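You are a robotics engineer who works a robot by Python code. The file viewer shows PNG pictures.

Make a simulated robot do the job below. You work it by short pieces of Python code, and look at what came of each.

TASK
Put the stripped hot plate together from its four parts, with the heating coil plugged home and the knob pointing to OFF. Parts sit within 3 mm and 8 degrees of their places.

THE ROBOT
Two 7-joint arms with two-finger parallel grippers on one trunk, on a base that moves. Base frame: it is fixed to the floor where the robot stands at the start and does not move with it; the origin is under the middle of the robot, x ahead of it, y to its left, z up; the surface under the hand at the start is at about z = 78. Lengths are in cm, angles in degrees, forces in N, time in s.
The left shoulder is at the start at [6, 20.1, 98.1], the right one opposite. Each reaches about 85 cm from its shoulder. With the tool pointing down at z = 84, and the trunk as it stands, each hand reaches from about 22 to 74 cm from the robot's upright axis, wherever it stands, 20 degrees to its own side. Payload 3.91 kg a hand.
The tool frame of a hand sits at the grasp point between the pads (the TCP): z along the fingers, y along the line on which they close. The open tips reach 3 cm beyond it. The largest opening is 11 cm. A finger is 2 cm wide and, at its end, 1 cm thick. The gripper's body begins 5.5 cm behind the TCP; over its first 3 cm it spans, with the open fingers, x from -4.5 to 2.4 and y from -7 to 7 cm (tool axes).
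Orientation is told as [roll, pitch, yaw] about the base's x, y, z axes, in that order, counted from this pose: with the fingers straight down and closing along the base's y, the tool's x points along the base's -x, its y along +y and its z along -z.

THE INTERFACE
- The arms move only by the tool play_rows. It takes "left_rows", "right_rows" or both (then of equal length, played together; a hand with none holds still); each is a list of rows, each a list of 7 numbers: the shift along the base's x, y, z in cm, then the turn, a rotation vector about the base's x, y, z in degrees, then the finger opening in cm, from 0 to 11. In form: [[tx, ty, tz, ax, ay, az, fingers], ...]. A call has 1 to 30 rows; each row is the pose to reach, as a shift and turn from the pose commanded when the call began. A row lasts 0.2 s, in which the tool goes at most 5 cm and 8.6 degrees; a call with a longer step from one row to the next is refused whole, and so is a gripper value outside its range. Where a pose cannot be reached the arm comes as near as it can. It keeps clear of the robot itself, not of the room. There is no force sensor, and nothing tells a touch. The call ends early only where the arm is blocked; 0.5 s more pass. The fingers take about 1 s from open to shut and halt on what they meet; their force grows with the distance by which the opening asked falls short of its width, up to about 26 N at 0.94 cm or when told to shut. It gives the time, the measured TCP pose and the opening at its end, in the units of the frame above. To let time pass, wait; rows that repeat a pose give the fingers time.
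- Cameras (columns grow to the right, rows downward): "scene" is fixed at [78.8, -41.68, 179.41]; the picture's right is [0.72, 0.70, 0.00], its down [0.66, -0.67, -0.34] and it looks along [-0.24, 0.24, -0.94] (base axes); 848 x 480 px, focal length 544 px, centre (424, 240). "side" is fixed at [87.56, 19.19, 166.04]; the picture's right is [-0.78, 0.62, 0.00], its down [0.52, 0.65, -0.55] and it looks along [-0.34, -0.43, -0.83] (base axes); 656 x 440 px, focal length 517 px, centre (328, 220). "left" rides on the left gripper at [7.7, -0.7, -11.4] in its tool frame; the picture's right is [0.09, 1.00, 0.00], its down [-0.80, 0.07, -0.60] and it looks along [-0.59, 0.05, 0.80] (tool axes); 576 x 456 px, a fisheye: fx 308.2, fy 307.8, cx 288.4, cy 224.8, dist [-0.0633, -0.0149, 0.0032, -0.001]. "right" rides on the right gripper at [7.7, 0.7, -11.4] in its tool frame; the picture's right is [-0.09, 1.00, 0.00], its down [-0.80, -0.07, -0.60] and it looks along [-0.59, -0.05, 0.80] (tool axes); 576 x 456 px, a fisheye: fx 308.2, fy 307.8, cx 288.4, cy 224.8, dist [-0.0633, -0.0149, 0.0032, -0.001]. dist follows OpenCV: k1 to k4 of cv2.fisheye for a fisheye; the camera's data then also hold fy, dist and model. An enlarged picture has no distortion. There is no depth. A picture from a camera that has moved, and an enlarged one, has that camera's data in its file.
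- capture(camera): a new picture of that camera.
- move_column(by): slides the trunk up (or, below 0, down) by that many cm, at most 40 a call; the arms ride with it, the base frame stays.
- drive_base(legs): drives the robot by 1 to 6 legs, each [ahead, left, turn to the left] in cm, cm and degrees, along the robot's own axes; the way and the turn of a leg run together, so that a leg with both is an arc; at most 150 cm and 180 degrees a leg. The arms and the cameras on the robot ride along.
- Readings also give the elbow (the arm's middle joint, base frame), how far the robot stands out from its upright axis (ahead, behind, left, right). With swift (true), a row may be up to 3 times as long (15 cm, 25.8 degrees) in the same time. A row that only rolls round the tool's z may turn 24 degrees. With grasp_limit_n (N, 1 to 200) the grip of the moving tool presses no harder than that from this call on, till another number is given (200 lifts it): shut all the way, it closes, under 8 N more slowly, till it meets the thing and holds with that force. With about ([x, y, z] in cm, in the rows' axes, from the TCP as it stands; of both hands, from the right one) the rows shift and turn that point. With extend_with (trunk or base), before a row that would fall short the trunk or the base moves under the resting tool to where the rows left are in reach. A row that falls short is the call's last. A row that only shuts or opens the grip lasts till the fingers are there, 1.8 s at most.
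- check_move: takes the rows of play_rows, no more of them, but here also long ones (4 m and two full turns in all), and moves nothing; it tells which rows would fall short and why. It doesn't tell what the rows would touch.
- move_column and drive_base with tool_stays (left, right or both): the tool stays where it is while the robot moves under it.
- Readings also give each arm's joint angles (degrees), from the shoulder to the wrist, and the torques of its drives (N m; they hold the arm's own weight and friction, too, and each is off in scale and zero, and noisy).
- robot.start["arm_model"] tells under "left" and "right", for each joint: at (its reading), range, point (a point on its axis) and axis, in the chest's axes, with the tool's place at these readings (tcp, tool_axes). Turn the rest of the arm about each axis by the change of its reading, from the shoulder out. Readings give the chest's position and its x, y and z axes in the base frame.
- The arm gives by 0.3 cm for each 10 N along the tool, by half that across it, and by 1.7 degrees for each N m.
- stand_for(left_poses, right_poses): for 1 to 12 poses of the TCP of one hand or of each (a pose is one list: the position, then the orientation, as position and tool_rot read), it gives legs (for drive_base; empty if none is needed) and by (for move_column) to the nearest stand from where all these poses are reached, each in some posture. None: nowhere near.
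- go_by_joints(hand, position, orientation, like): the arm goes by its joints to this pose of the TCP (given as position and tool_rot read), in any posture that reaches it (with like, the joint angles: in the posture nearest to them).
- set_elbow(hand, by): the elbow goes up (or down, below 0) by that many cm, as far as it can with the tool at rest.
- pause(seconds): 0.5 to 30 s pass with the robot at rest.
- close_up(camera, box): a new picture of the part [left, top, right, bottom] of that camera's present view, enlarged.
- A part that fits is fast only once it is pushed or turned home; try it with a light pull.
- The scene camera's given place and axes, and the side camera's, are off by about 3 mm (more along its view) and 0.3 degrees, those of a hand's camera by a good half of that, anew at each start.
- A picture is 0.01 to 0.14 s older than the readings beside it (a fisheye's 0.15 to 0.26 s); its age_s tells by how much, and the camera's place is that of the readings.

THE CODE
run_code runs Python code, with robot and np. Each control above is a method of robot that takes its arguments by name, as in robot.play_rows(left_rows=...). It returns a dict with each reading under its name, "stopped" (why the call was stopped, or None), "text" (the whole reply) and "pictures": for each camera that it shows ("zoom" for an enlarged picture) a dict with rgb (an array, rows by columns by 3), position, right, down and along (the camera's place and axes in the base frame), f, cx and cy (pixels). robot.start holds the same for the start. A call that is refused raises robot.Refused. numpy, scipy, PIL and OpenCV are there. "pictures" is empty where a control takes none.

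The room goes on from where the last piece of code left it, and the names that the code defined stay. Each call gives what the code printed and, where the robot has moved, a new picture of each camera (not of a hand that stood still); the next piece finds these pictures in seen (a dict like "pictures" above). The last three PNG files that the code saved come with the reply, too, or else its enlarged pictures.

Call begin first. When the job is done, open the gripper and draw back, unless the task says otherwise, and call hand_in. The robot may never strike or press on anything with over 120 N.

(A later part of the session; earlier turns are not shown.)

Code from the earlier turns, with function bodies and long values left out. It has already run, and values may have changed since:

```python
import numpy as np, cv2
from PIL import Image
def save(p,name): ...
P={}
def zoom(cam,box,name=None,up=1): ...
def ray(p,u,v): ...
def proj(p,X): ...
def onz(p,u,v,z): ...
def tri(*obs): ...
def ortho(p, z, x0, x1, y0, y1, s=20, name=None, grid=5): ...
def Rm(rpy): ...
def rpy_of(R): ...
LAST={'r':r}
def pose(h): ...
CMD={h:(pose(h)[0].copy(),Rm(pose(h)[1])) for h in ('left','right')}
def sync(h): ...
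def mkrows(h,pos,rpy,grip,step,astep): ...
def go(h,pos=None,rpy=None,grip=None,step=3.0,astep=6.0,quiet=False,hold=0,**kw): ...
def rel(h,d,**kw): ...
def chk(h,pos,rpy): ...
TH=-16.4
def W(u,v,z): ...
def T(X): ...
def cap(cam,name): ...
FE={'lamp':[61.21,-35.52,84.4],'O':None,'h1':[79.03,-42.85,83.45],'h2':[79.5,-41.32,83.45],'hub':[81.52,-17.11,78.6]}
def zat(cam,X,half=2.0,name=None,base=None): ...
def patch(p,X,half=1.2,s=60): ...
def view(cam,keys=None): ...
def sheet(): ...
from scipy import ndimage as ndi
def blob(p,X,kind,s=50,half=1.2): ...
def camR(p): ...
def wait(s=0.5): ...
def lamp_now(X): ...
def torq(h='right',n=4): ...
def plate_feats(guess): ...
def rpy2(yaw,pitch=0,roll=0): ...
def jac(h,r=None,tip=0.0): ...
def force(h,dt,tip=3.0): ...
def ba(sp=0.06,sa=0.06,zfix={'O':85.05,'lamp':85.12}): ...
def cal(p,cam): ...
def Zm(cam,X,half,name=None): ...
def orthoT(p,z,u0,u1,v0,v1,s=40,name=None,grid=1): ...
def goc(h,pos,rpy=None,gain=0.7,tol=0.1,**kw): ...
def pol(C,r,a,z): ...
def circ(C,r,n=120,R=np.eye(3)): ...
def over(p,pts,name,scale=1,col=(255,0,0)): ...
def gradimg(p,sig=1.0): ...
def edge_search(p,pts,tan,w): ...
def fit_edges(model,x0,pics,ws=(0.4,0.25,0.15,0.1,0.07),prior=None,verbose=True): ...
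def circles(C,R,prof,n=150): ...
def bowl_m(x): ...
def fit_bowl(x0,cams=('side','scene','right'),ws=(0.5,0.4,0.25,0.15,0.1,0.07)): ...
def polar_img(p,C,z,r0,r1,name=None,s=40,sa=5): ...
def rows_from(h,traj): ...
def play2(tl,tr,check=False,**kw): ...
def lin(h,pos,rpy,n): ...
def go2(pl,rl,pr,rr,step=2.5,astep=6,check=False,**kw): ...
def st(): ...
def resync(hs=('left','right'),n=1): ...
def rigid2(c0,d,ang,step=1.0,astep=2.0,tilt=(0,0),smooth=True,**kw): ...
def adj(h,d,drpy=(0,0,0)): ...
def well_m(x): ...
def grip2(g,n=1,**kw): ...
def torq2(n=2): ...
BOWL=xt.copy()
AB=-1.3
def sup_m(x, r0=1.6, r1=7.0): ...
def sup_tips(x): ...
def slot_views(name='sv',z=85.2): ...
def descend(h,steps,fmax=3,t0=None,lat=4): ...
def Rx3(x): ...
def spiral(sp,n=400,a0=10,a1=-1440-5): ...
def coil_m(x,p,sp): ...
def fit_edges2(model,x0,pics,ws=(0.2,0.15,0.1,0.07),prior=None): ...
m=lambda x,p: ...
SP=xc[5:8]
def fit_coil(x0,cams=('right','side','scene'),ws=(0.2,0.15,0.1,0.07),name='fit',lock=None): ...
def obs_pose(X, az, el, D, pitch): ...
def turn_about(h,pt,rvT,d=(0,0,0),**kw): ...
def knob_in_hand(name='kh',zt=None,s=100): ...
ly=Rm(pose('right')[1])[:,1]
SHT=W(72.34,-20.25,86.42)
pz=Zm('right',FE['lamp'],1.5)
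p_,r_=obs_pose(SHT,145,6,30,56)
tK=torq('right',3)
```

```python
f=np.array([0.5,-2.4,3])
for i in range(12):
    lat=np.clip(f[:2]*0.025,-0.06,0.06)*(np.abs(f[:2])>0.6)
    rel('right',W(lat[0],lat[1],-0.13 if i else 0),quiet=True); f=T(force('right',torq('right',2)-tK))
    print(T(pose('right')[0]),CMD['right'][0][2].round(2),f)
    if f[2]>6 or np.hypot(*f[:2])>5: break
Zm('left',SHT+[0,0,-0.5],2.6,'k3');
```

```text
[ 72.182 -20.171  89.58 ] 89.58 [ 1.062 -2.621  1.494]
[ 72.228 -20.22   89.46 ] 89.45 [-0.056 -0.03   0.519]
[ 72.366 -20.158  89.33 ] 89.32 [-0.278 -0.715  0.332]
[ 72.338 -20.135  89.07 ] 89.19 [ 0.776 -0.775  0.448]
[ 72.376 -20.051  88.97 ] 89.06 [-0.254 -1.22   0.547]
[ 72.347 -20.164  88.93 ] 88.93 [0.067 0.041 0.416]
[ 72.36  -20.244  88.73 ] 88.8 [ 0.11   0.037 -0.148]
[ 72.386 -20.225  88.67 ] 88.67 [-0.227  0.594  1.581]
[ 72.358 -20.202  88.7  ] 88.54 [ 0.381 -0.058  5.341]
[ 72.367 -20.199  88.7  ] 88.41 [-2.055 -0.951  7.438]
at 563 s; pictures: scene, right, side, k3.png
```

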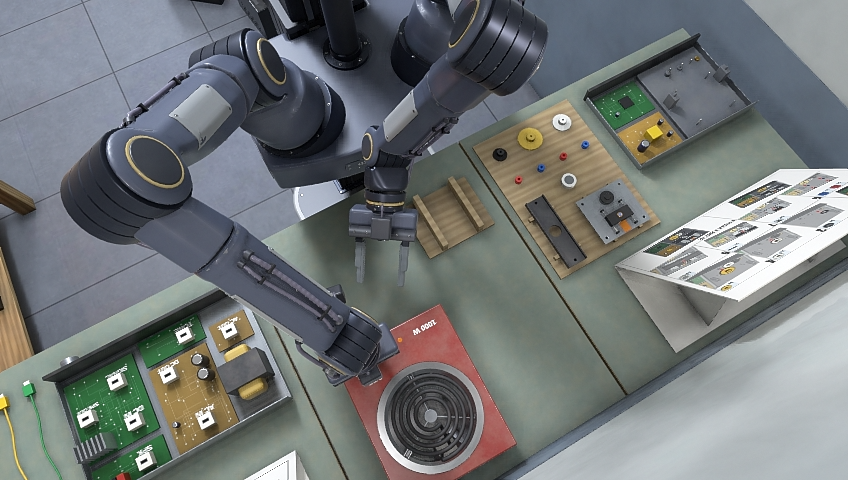

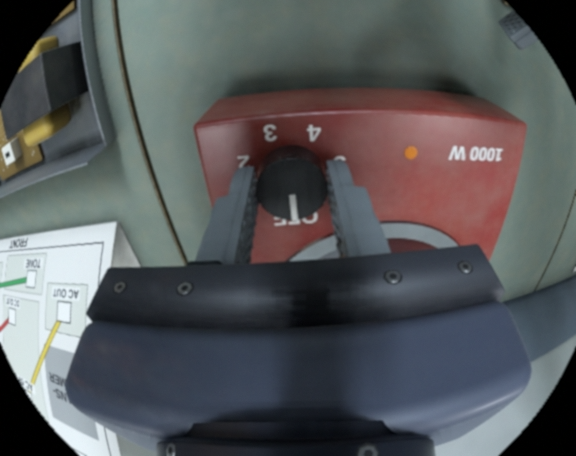

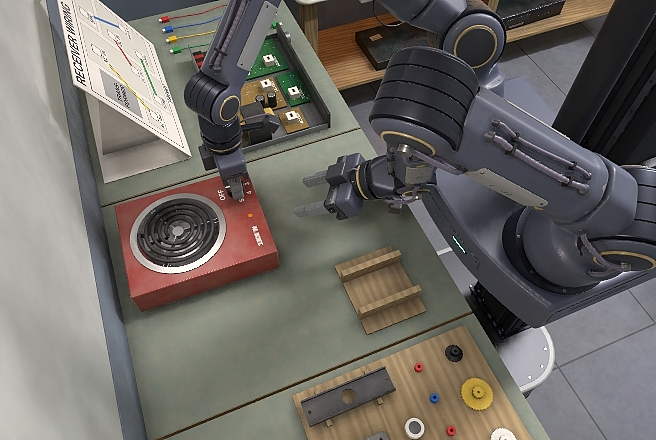

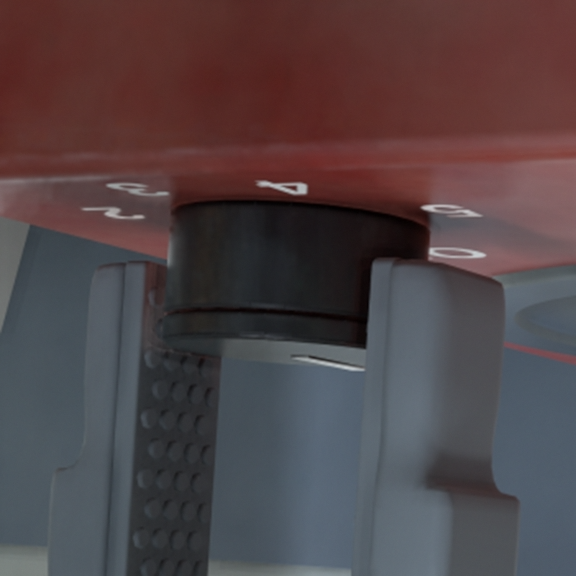

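```python
z0=88.70
descend('right',[0.13]*6,fmax=16,t0=tK,lat=8)
cur=CMD['right'][0].copy()
go('right',[cur[0],cur[1],z0],step=0.2); print(T(force('right',torq('right',2)-tK)))
P['q0']=Zm('left',SHT+[0,0,-0.5],2.6)
for i in range(4):
    rel('right',[0,0,0.1],quiet=True); f=T(force('right',torq('right',2)-tK)); print(T(pose('right')[0]),CMD['right'][0][2].round(2),f)
    if f[2]<-3.5: break
P['q1']=Zm('left',SHT+[0,0,-0.5],2.6)
go('right',[cur[0],cur[1],z0-0.1],step=0.2); print(T(force('right',torq('right',2)-tK)))
Image.fromarray(np.hstack([P['q0']['rgb'],P['q1']['rgb']])).save('qq.png')
```

```text
[ 72.367 -20.199  88.7  ] cmd z 88.28 f [-3.193 -1.385 11.937]
[ 72.37  -20.209  88.69 ] cmd z 88.15 f [-2.908 -0.357 14.124]
[ 72.37  -20.209  88.69 ] cmd z 88.02 f [-3.906 -0.541 18.761]
right cmd [ 63.674 -39.804  88.7  ] [  0.    0.  -17.8] | at [ 63.62 -39.79  88.71] [  0.2   0.1 -17.8] gap 3.5 t 568.4
[-1.222  1.247  4.074]
[ 72.256 -20.211  88.71 ] 88.8 [0.877 2.539 0.145]
[ 72.256 -20.211  88.71 ] 88.9 [0.962 2.349 0.211]
[ 72.266 -20.209  88.71 ] 89.0 [ 0.314  1.594 -2.72 ]
[ 72.237 -20.217  88.98 ] 89.1 [0.929 0.245 1.028]
right cmd [ 63.674 -39.804  88.6  ] [  0.    0.  -17.8] | at [ 63.65 -39.79  88.64] [  0.2   0.1 -17.9] gap 3.5 t 575.9
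[-1.319 -0.694  4.291]
at 577 s; pictures: scene, side, qq.png
```

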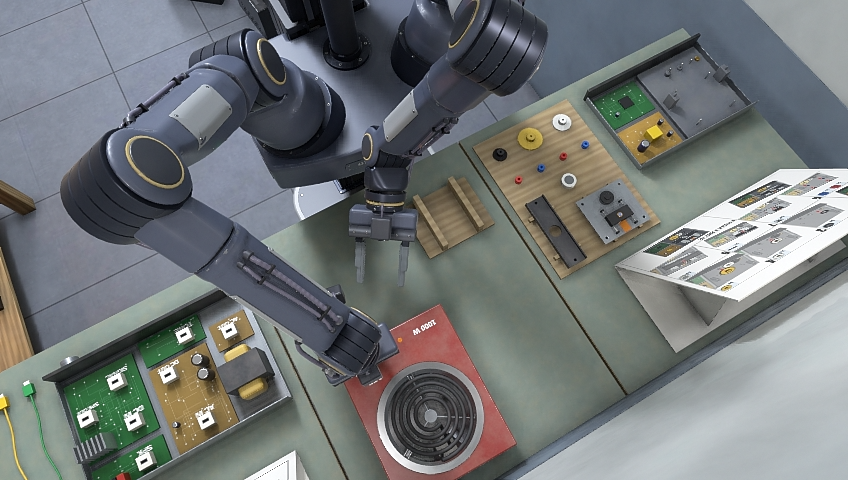

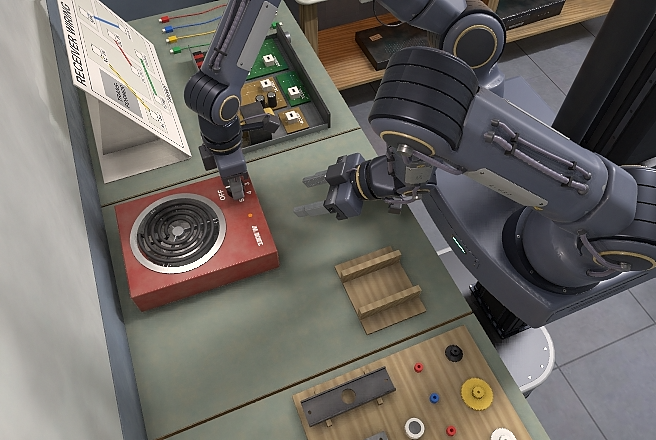

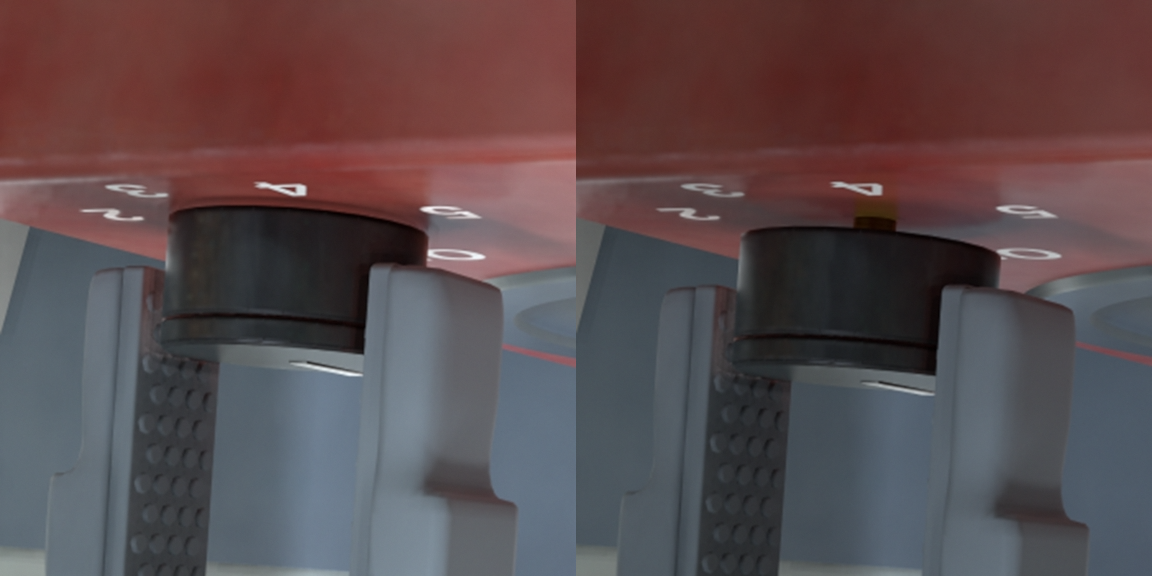

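```python
def fz(h,t0,n=2): return T(force(h,torq(h,n)-t0))
def pulltest(h,t0,zseat,fmax=6,dz=0.05,n=14):
    f=fz(h,t0); log=[]
    for i in range(n):
        lat=np.clip(f[:2]*0.02,-0.05,0.05)*(np.abs(f[:2])>0.4)
        rel(h,W(lat[0],lat[1],dz),quiet=True); f=fz(h,t0)
        print('  cmd',CMD[h][0][2].round(2),'z',pose(h)[0][2],f.round(1))
        if f[2]<-fmax or pose(h)[0][2]>zseat+0.2: break
print('after light press'); pulltest('right',tK,88.68)
def press(h,t0,F,dz=0.12,n=16):
    f=fz(h,t0)
    for i in range(n):
        lat=np.clip(f[:2]*0.015,-0.05,0.05)*(np.abs(f[:2])>0.8)
        rel(h,W(lat[0],lat[1],-dz),quiet=True); f=fz(h,t0,1)
        if f[2]>F: break
    print('pressed: cmd',CMD[h][0][2].round(2),'z',pose(h)[0][2],f.round(1))
press('right',tK,26)
cur=CMD['right'][0].copy(); go('right',[cur[0],cur[1],88.6],step=0.2,quiet=True)
print('after firm press'); pulltest('right',tK,pose('right')[0][2])
Zm('left',SHT+[0,0,-0.5],2.6,'k3');
```

```text
after light press
  cmd 88.65 z 88.64 [-0.4  0.5  2.8]
  cmd 88.7 z 88.64 [-0.2  0.4  2.9]
  cmd 88.75 z 88.65 [-0.1  0.9  0.4]
  cmd 88.8 z 88.65 [ 0.1 -0.4  0.3]
  cmd 88.85 z 88.81 [-0.  -0.   0.3]
  cmd 88.9 z 88.81 [-0.   0.1  0.2]
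  cmd 88.95 z 88.87 [ 1.9 -0.2  0. ]
  cmd 89.0 z 88.96 [-0.1  0.   0.1]
pressed: cmd 87.08 z 88.07 [ 0.8  0.6 24.9]
after firm press
  cmd 88.65 z 88.61 [ 3.2  1.2 -0.9]
  cmd 88.7 z 88.62 [2.9 1.1 0.1]
  cmd 88.75 z 88.67 [ 2.4  0.1 -1.1]
  cmd 88.8 z 88.68 [ 2.4  0.1 -0.3]
  cmd 88.85 z 88.76 [ 0.5  0.4 -0.2]
at 615 s; pictures: scene, side, k3.png
```

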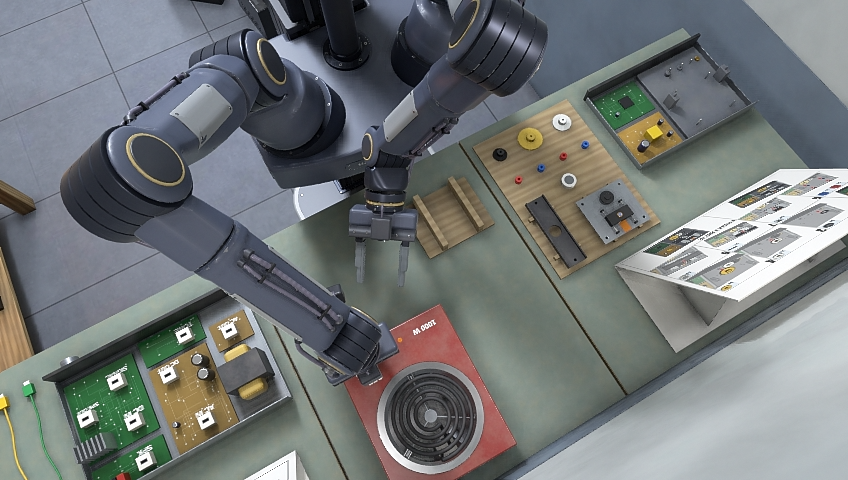

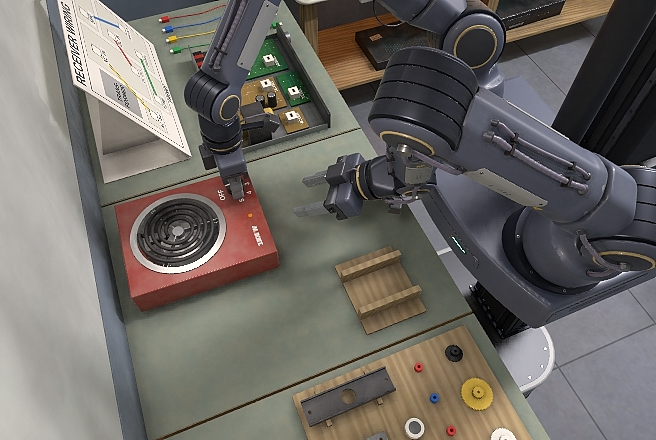

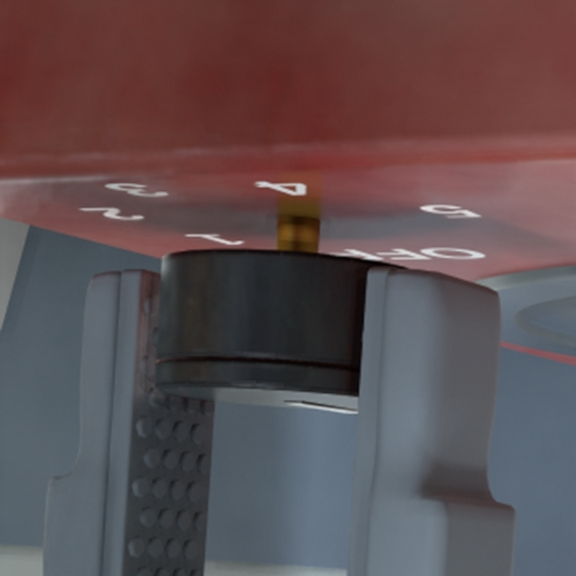

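```python
press('right',tK,2.5,dz=0.1)
Zm('left',SHT+[0,0,-0.5],2.6,'k2')
rel('right',[0,0,0.1],quiet=True)
go('right',grip=3.9,hold=3); go('right',grip=5.0,hold=1); wait(0.5)
rel('right',[0,0,4],step=0.7)
go('right',W(62,-32,104),[0,0,TH]); wait(1)
Zm('left',SHT+[0,0,-0.5],2.6,'k3')
Image.fromarray(np.hstack([P[k]['rgb'] for k in('k2','k3')])).save('kk.png')
zz=Zm('scene',W(73,-20.4,85),4.5)
Image.fromarray(np.hstack([orthoT(zz,85.05,68,77,-25,-16,s=70),orthoT(zz,87.0,68,77,-25,-16,s=70)])).save('off.png')
```

```text
pressed: cmd 88.15 z 88.18 [-1.   0.4  3.5]
right cmd [ 63.716 -39.758  88.25 ] [  0.    0.  -17.8] | at [ 63.79 -39.77  88.15] [  0.3   0.  -17.7] gap 3.92 t 624.5
right cmd [ 63.716 -39.758  88.25 ] [  0.    0.  -17.8] | at [ 63.89 -39.78  88.18] [  0.3   0.1 -17.7] gap 4.99 t 625.5
right cmd [ 63.716 -39.758  92.25 ] [  0.    0.  -17.8] | at [ 63.62 -39.82  92.13] [  0.3   0.1 -17.8] gap 4.99 t 627.7
right cmd [ 50.443 -48.203 104.   ] [  0.    0.  -16.4] | at [ 50.3  -48.08 103.81] [  0.3  -0.1 -16.2] gap 4.99 t 629.5
at 630 s; pictures: scene, right, side, k3.png, kk.png, off.png
```

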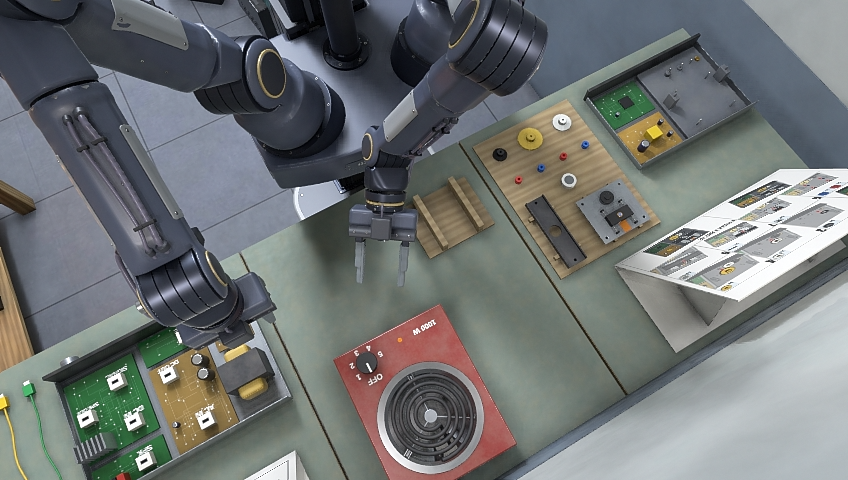

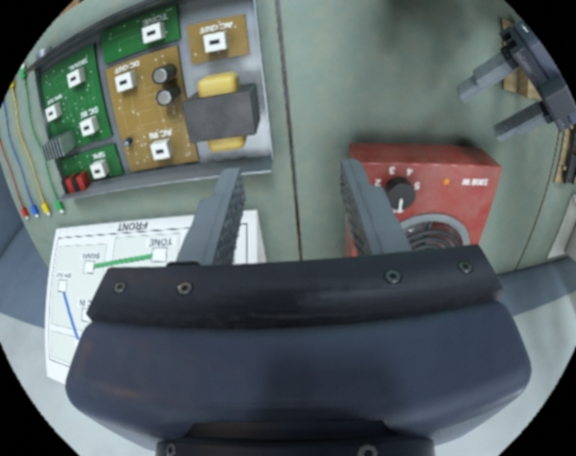

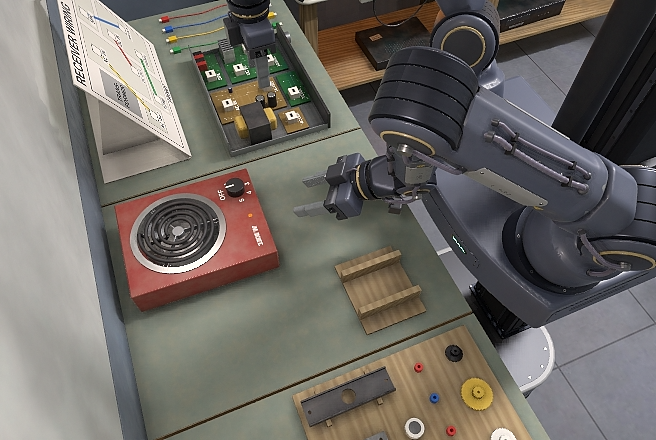

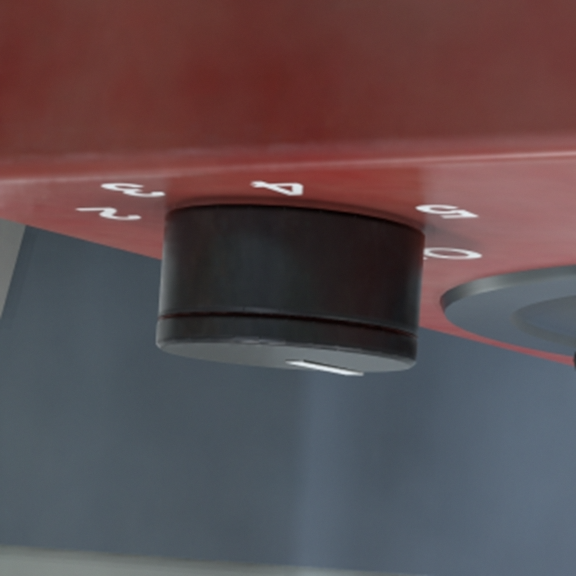

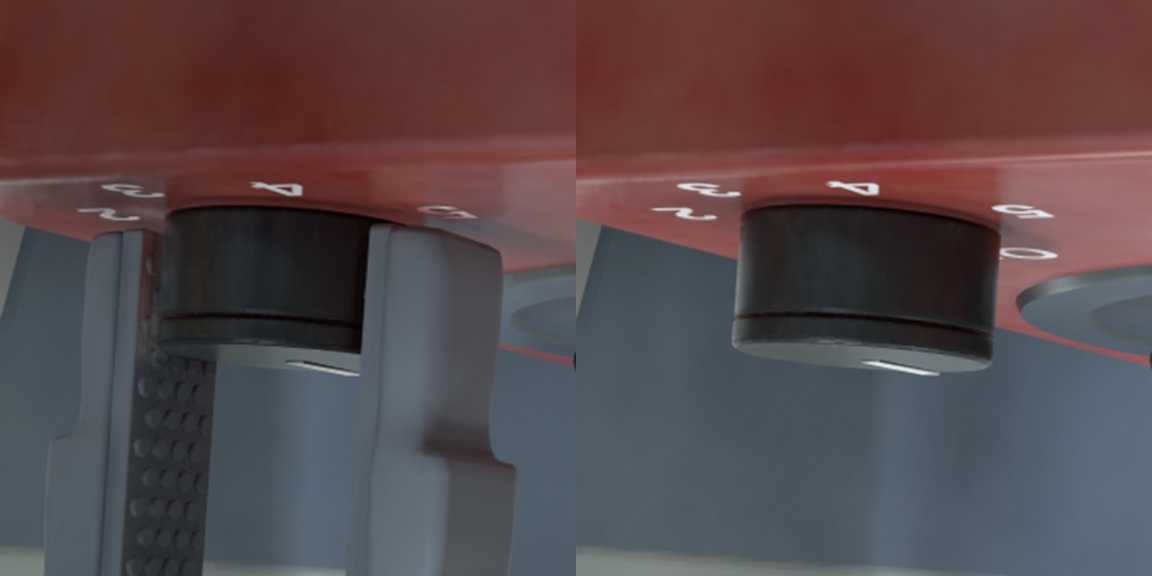

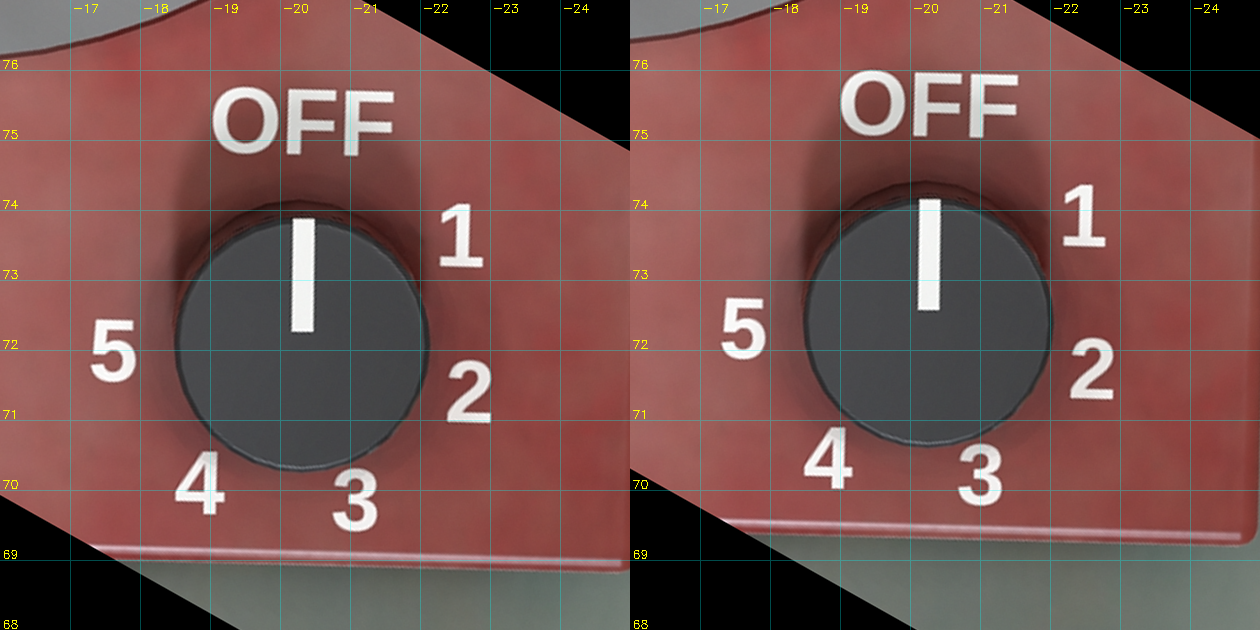

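```python
go('left',CMD['left'][0]+W(0,4,8))
p_,r_=obs_pose(W(87,-15.1,85.8),100,7,32,55); print(T(p_))
go('left',p_+[0,0,6],r_); go('left',p_,r_,grip=9)
go('right',W(80,-17,98),[0,0,TH+40])
go('right',pol(BOWL,4.40,AB,92),[0,0,TH+90+AB],grip=7.0)
goc('right',pol(BOWL,4.40,AB,88.6),step=0.5)
t0=torq('right',3)
go('right',grip=6.2,quiet=True); go('right',grip=0,grasp_limit_n=7,quiet=True); wait(0.5)
go('right',grip=0,grasp_limit_n=20,hold=3); f=fz('right',t0); print('gripped',f)
for i in range(6):
    if np.abs(f[:2]).max()<0.6: break
    lat=np.clip(f[:2]*0.025,-0.06,0.06); rel('right',W(lat[0],lat[1],0),quiet=True); f=fz('right',t0); print(f)
P['q0']=Zm('left',W(87,-15.1,85.8),6)
zs0=pose('right')[0][2]; c0=CMD['right'][0].copy()
pulltest('right',t0,zs0,fmax=7)
P['q1']=Zm('left',W(87,-15.1,85.8),6)
cur=CMD['right'][0].copy(); go('right',[cur[0],cur[1],c0[2]],step=0.2); print(fz('right',t0))
Image.fromarray(np.hstack([P['q0']['rgb'],P['q1']['rgb']])).save('qq.png')
```

```text
left cmd [ 55.325 -23.011  97.565] [ -0.  -56.  -51.4] | at [ 55.33 -23.15  97.48] [  0.5 -55.9 -51.6] gap 6.0 t 631.5
[84.563  2.755 89.469]
left cmd [ 81.9   -21.233  95.469] [  0.  -55.  -96.4] | at [ 81.88 -21.29  95.3 ] [  0.  -54.8 -96.2] gap 6.0 t 633.7
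left cmd [ 81.9   -21.233  89.469] [  0.  -55.  -96.4] | at [ 81.93 -21.19  89.48] [  0.  -54.8 -96.2] gap 8.99 t 634.7
right cmd [ 71.945 -38.896  98.   ] [ 0.   0.  23.6] | at [ 71.85 -39.14  97.95] [ 0.2  0.2 23.6] gap 4.99 t 637.0
right cmd [ 81.447 -39.842  92.   ] [ 0.   0.  72.3] | at [ 81.5  -39.82  91.96] [ 0.4  0.1 72.6] gap 7.03 t 639.3
right want [ 89.382 -15.226  88.6  ] at [ 89.328 -15.208  88.58 ] [ 0.4  0.1 72.5] gap 7.03
right cmd [ 81.447 -39.842  88.6  ] [ 0.   0.  72.3] | at [ 81.48 -39.76  88.5 ] [ 0.3  0.  71.9] gap 5.64 t 646.5
gripped [-2.334  1.749  0.192]
[-0.92   1.341  0.476]
[-0.456  0.495 -0.248]
  cmd 88.65 z 88.42 [-0.4  1.4  0.5]
  cmd 88.7 z 88.42 [ 0.5  1.8 -0.5]
  cmd 88.75 z 88.42 [-0.1  1.6 -2.5]
  cmd 88.8 z 88.7 [-1.7 -0.5 -5.4]
right cmd [ 81.427 -39.628  88.6  ] [ 0.   0.  72.3] | at [ 81.39 -39.63  88.7 ] [ 0.3  0.1 72.2] gap 5.55 t 657.2
[-1.505 -1.386 -1.096]
at 658 s; pictures: scene, right, left, side, qq.png
```

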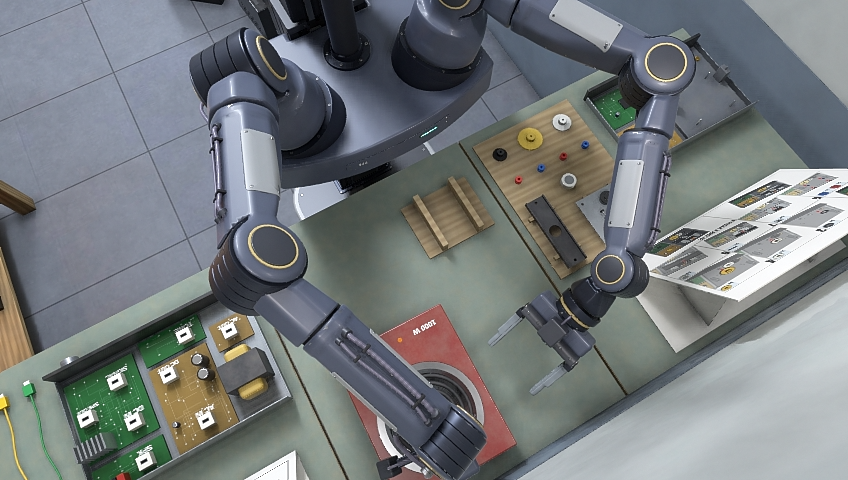

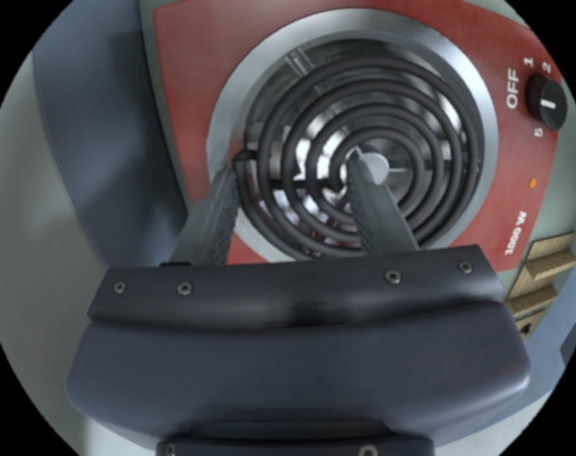

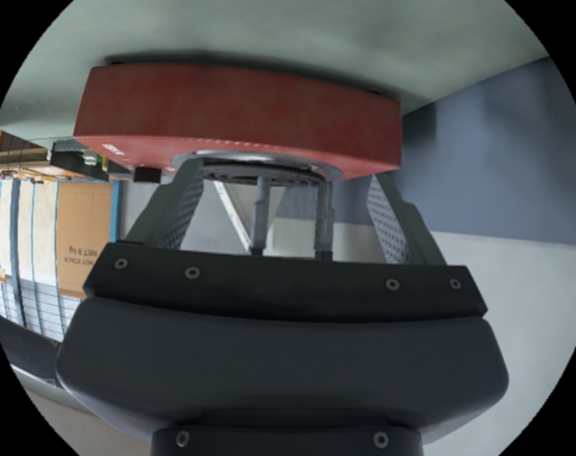

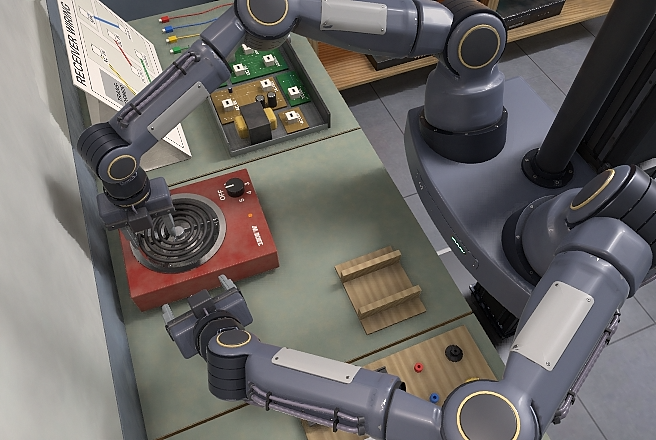

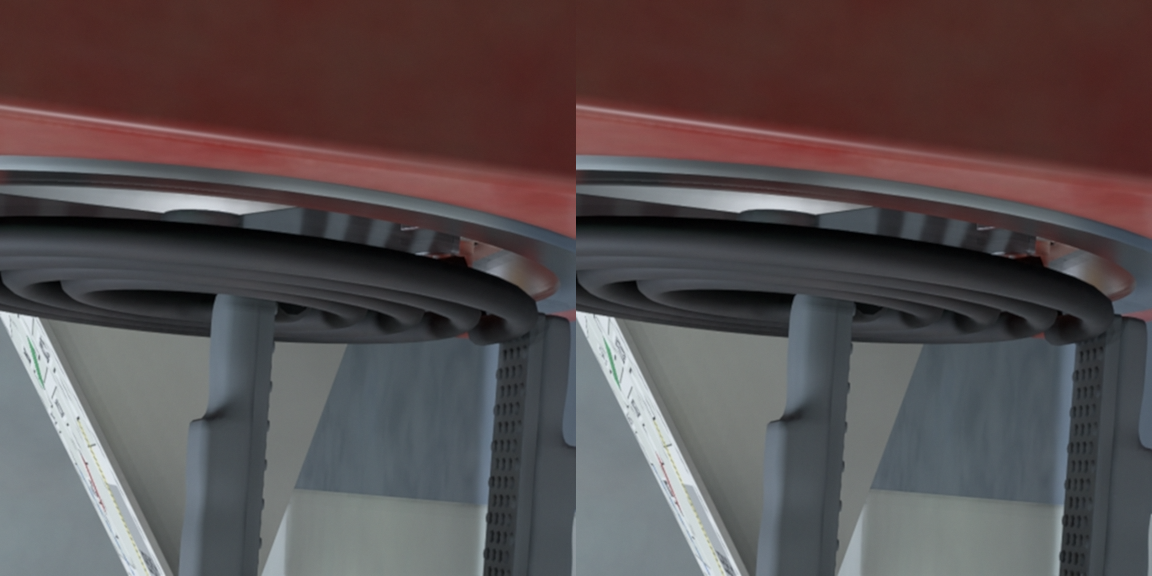

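```python
go('right',grip=6.2,hold=3); go('right',grip=7.0,hold=1,grasp_limit_n=200); wait(0.5)
rel('right',[0,0,3],step=0.7)
go('right',W(84.8,-15.05,91.5),[0,0,TH+AB],grip=0); wait(0.5)
goc('right',W(84.8,-15.05,88.68),step=0.5)
t0=torq('right',2)
def coil_xy():
    p=Zm('side',W(85,-15.1,85.8),8)
    x=fit_edges2(lambda x,p:coil_m([x[0],x[1],85.82,0,0,AB],p,SP),[85.0,-15.1],[p],ws=(0.3,0.2,0.1,0.07)); return x
print(coil_xy())
for i,dv in enumerate([0.5,0.3]+[0.1]*10):
    rel('right',W(0,dv,0),quiet=True,step=0.2); f=fz('right',t0); print(T(pose('right')[0]),f.round(1))
    if np.abs(f).max()>2.8: break
print(coil_xy())
go('right',W(84.8,-15.05,88.68),step=0.3); rel('right',[0,0,5],step=0.8)
print(coil_xy())
```

```text
right cmd [ 81.427 -39.628  88.6  ] [ 0.   0.  72.3] | at [ 81.42 -39.63  88.54] [ 0.  -0.2 72.1] gap 6.17 t 660.2
right cmd [ 81.427 -39.628  88.6  ] [ 0.   0.  72.3] | at [ 81.44 -39.62  88.53] [ 0.  -0.2 72.1] gap 6.97 t 661.0
right cmd [ 81.427 -39.628  91.6  ] [ 0.   0.  72.3] | at [ 81.53 -39.67  91.67] [ 0.  -0.2 72.1] gap 6.97 t 662.9
right cmd [ 77.101 -38.38   91.5  ] [  0.    0.  -17.7] | at [ 77.12 -38.24  91.36] [  0.1   0.2 -17.9] gap 0.0 t 666.3
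right want [ 84.8  -15.05  88.68] at [ 84.822 -15.127  88.7  ] [  0.1   0.3 -17.8] gap 0.0
n 668 med 0.0137 inl 0.85
[ 85.015 -15.15 ]
[ 84.786 -14.616  88.76 ] [-0. -0. -0.]
[ 84.825 -14.323  88.7  ] [ 0.  -0.  -0.1]
[ 84.829 -14.124  88.72 ] [-0.   0.  -0.2]
[ 84.844 -14.067  88.73 ] [-0.1 -0.   0.3]
[ 84.926 -14.064  88.76 ] [-0.1 -0.   0.1]
[ 84.953 -14.014  88.77 ] [-0.1  0.   0. ]
[ 84.828 -13.801  88.73 ] [-0.  -0.  -0.2]
[ 84.84  -13.808  88.69 ] [-0.4 -1.1 -0.6]
[ 84.861 -13.666  88.74 ] [-1.2 -2.2 -0.1]
[ 84.853 -13.637  88.74 ] [-0.2 -3.3 -0.2]
n 623 med 0.0102 inl 0.86
[ 85.012 -15.15 ]
right cmd [ 77.101 -38.38   88.68 ] [  0.    0.  -17.7] | at [ 77.   -38.33  88.52] [  0.1   0.3 -17.8] gap 0.0 t 687.4
right cmd [ 77.101 -38.38   93.68 ] [  0.    0.  -17.7] | at [ 77.12 -38.33  93.52] [  0.1   0.2 -17.8] gap 0.0 t 689.3
n 729 med 0.0099 inl 0.89
[ 85.015 -15.152]
at 689 s; pictures: scene, right, side, 1338_zoom.png, 1370_zoom.png, 1374_zoom.png
```

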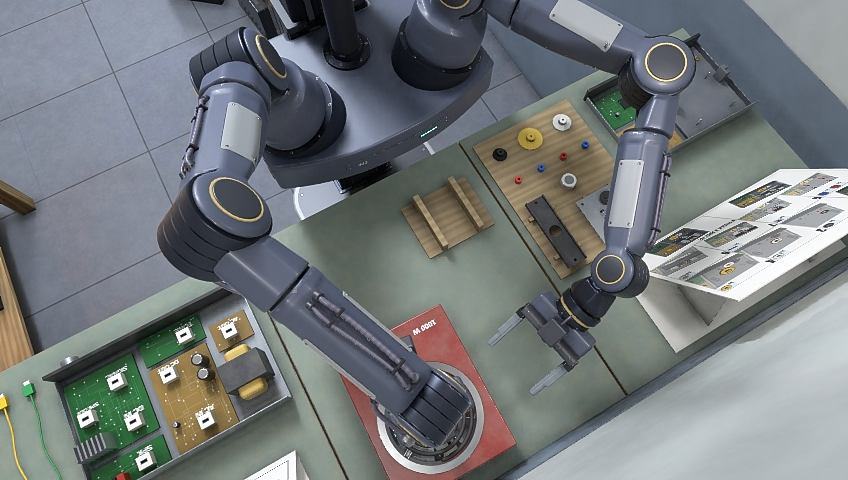

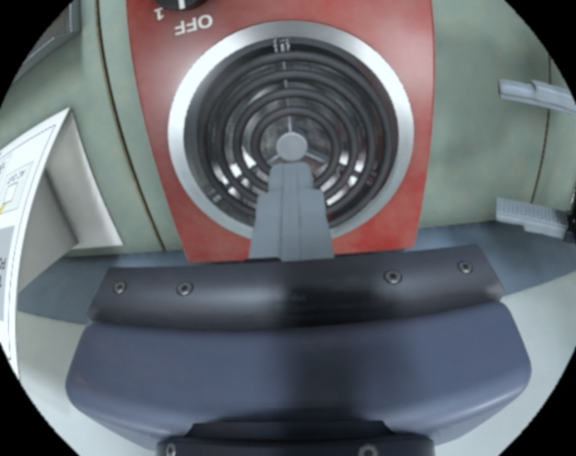

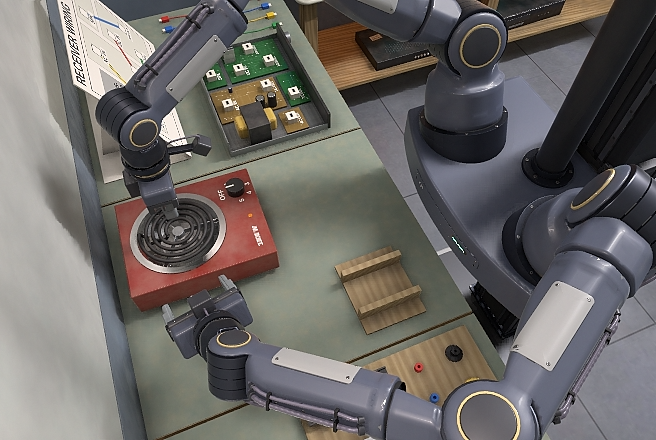

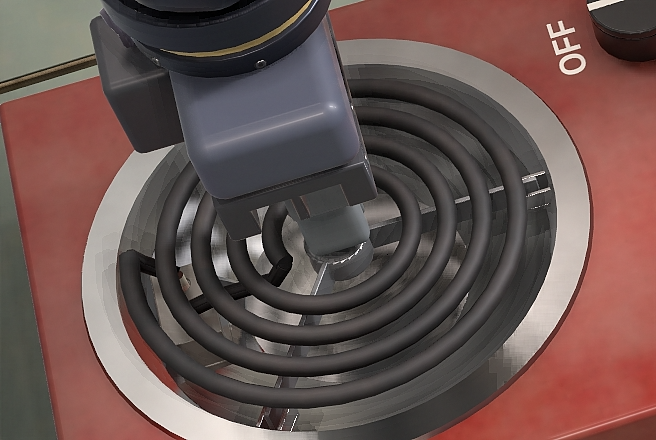

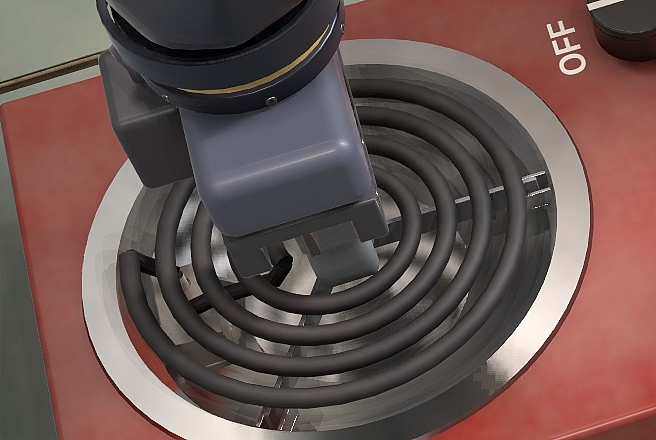

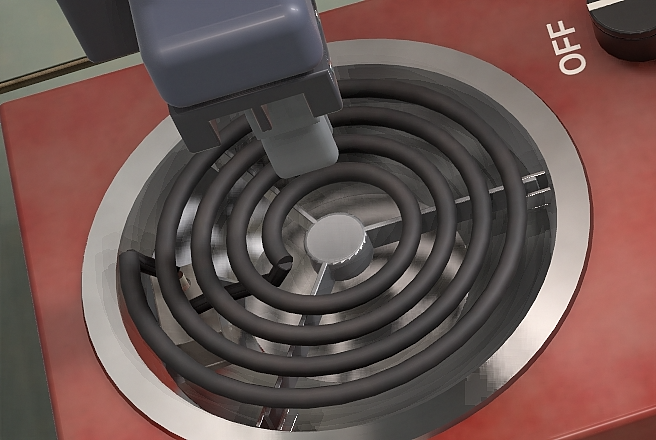

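```python
go('right',W(62,-32,104),[0,0,TH]); wait(0.5)
def knob_meas():
    out=[]
    for cam in('scene','side'):
        p=Zm(cam,W(72.35,-20.25,87),2.5)
        im=orthoT(p,87.05,70.35,74.35,-22.25,-18.25,s=150,grid=0).astype(float).mean(2)
        l,k=ndi.label(im>170); mm=l==l[180,300] if l[180,300] else None
        if mm is None: out.append(None); continue
        rr,cc=np.nonzero(mm); Cv=np.cov(np.stack([-rr,-cc])); w_,v_=np.linalg.eigh(Cv); d_=v_[:,1]*np.sign(v_[0,1])
        out.append(np.array([74.35-rr.mean()/150,-18.25-cc.mean()/150,np.degrees(np.arctan2(d_[1],d_[0]))]))
    return out
print(knob_meas())
p_,r_=obs_pose(SHT,100,6,30,56)
go('left',p_,r_,grip=6)
go('right',W(72.35,-20.25,94),[0,0,TH-1.4])
goc('right',W(72.35,-20.25,90.6),step=0.6)
t0=torq('right',2)
P['q0']=Zm('left',SHT+[0,0,-0.5],2.6)
f=np.zeros(3)
for i in range(18):
    lat=np.clip(f[:2]*0.012,-0.04,0.04)*(np.abs(f[:2])>0.8)
    rel('right',W(lat[0],lat[1],-0.13),quiet=True); f=fz('right',t0,1); print(pose('right')[0][2],f.round(1),end='; ')
    if f[2]>28: break
wait(1); P['q1']=Zm('left',SHT+[0,0,-0.5],2.6)
rel('right',[0,0,2.5],step=0.3); wait(0.5)
P['q2']=Zm('left',SHT+[0,0,-0.5],2.6)
go('right',W(62,-32,104),[0,0,TH]); wait(0.5)
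print(knob_meas())
Image.fromarray(np.hstack([P[k]['rgb'] for k in('q0','q1','q2')])).save('qq.png')
```

```text
right cmd [ 50.443 -48.203 104.   ] [  0.    0.  -16.4] | at [ 50.61 -48.18 103.8 ] [  0.2  -0.2 -16.2] gap 0.0 t 692.0
[array([ 73.381, -20.27 ,  -0.664]), array([ 73.374, -20.213,  -0.464])]
left cmd [ 66.167 -23.95   89.565] [  0.  -56.  -96.4] | at [ 66.38 -23.82  89.59] [ -0.4 -56.1 -95.9] gap 6.02 t 694.1
right cmd [ 63.689 -39.854  94.   ] [  0.    0.  -17.8] | at [ 63.91 -39.63  93.94] [ -0.1   0.  -18. ] gap 0.0 t 696.0
right want [ 72.35 -20.25  90.6 ] at [ 72.356 -20.266  90.57 ] [ -0.1   0.  -17.9] gap 0.0
90.43 [ 0.  -0.  -0.2]; 90.32 [ 0.1 -0.  -0.3]; 90.14 [ 0.1 -0.1 -0.4]; 90.1 [ 0.1 -0.1 -0.4]; 89.94 [ 0.1  0.  -0.4]; 89.92 [-0.1 -0.5  1.5]; 89.92 [-0.7 -0.8  4.4]; 89.92 [-1.6 -1.3  9.2]; 89.92 [-2.1 -1.5 11.5]; 89.92 [-1.8 -0.5 13.5]; 89.91 [-2.  -0.5 15.4]; 89.91 [-1.6 -1.6 19.9]; 89.91 [-1.8 -2.2 23.4]; 89.91 [-2.9 -2.3 26.7]; 89.91 [-3.4 -2.6 29.2]; right cmd [ 63.62  -39.968  91.164] [  0.    0.  -17.8] | at [ 63.53 -39.87  91.2 ] [ -0.1   0.  -17.9] gap 0.0 t 716.5
right cmd [ 50.443 -48.203 104.   ] [  0.    0.  -16.4] | at [ 50.46 -48.18 103.92] [  0.3   0.1 -16.2] gap 0.0 t 718.9
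[array([ 73.383, -20.269,  -0.677]), array([ 73.374, -20.212,  -0.471])]
at 719 s; pictures: scene, right, left, side, qq.png
```

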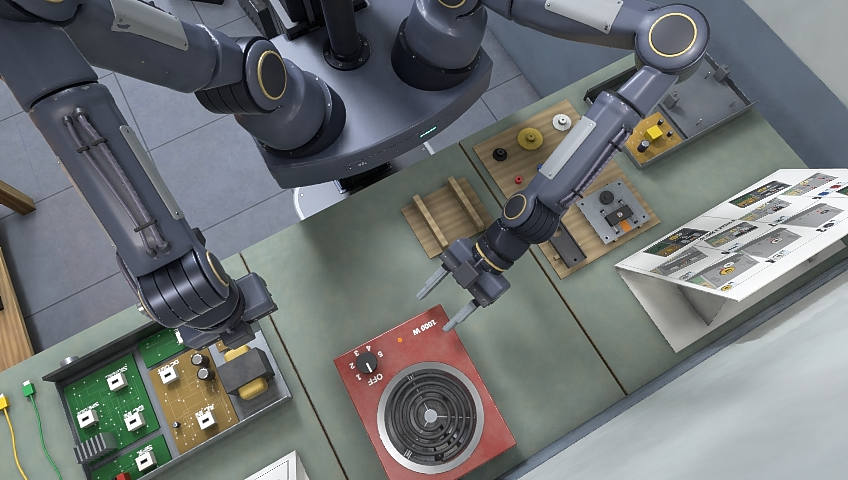

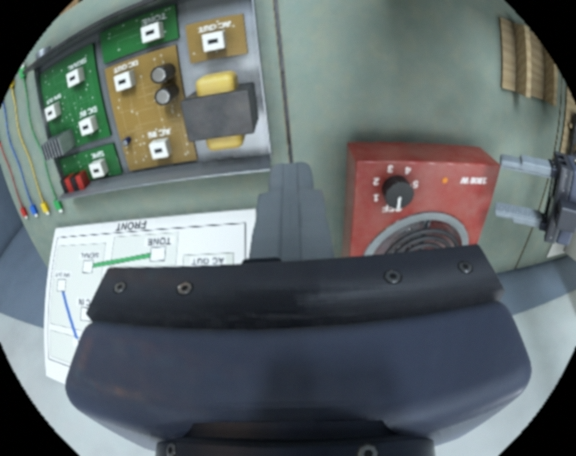

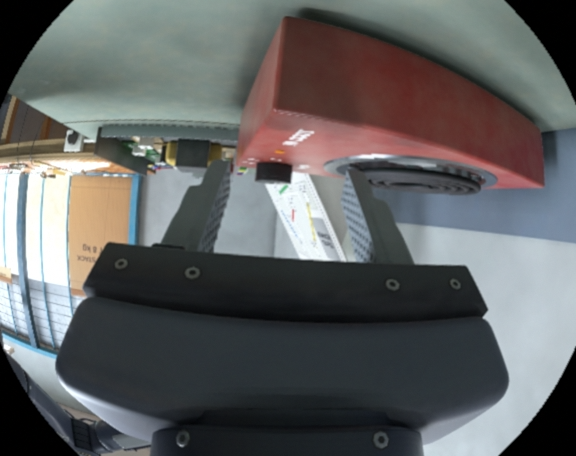

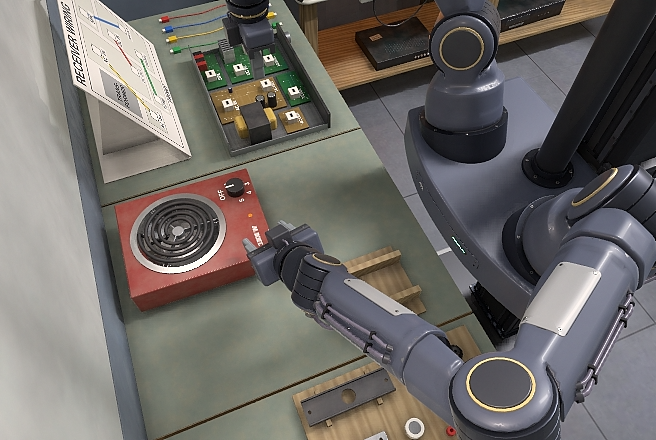

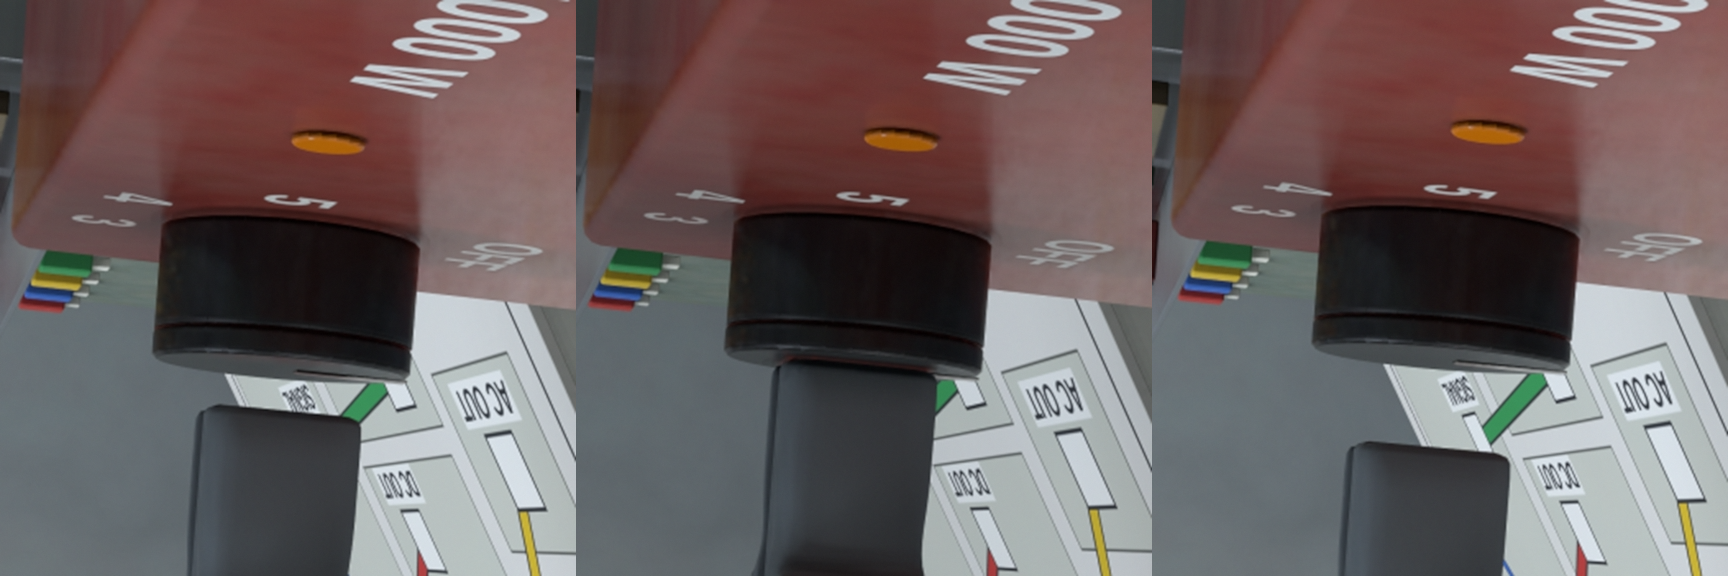

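```python
go('right',W(72.35,-20.25,94),[0,0,TH-1.4],grip=5.0)
goc('right',W(72.35,-20.25,88.75),step=0.6)
t0=torq('right',2)
go('right',grip=4.1,quiet=True); go('right',grip=0,grasp_limit_n=7,quiet=True); wait(0.5)
go('right',grip=0,grasp_limit_n=12,hold=3); f=fz('right',t0); print('gripped',f)
for i in range(6):
    if np.abs(f[:2]).max()<0.5: break
    lat=np.clip(f[:2]*0.025,-0.05,0.05); rel('right',W(lat[0],lat[1],0),quiet=True); f=fz('right',t0); print(f)
P['q0']=Zm('left',SHT+[0,0,-0.5],2.6); c0=CMD['right'][0].copy()
pulltest('right',t0,pose('right')[0][2]+0.08,fmax=3,n=9)
P['q1']=Zm('left',SHT+[0,0,-0.5],2.6)
press('right',t0,2.5,dz=0.08)
Image.fromarray(np.hstack([P[k]['rgb'] for k in('q0','q1')])).save('qq.png')
```

```text
right cmd [ 63.689 -39.854  94.   ] [  0.    0.  -17.8] | at [ 63.59 -39.84  93.83] [ -0.1   0.1 -17.7] gap 5.04 t 721.2
right want [ 72.35 -20.25  88.75] at [ 72.297 -20.314  88.67 ] [  0.    0.1 -17.7] gap 5.04
right cmd [ 63.737 -39.821  88.813] [  0.    0.  -17.8] | at [ 63.7  -39.83  88.58] [  0.    0.3 -17.7] gap 3.59 t 728.7
gripped [-1.174  2.166 -0.472]
[-0.257 -0.25  -0.776]
  cmd 88.86 z 88.7 [-0.2 -0.5 -0.7]
  cmd 88.91 z 88.7 [-2.   0.5 -3.3]
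pressed: cmd 88.59 z 88.7 [0.1 0.2 4.1]
at 739 s; pictures: scene, right, side, qq.png
```

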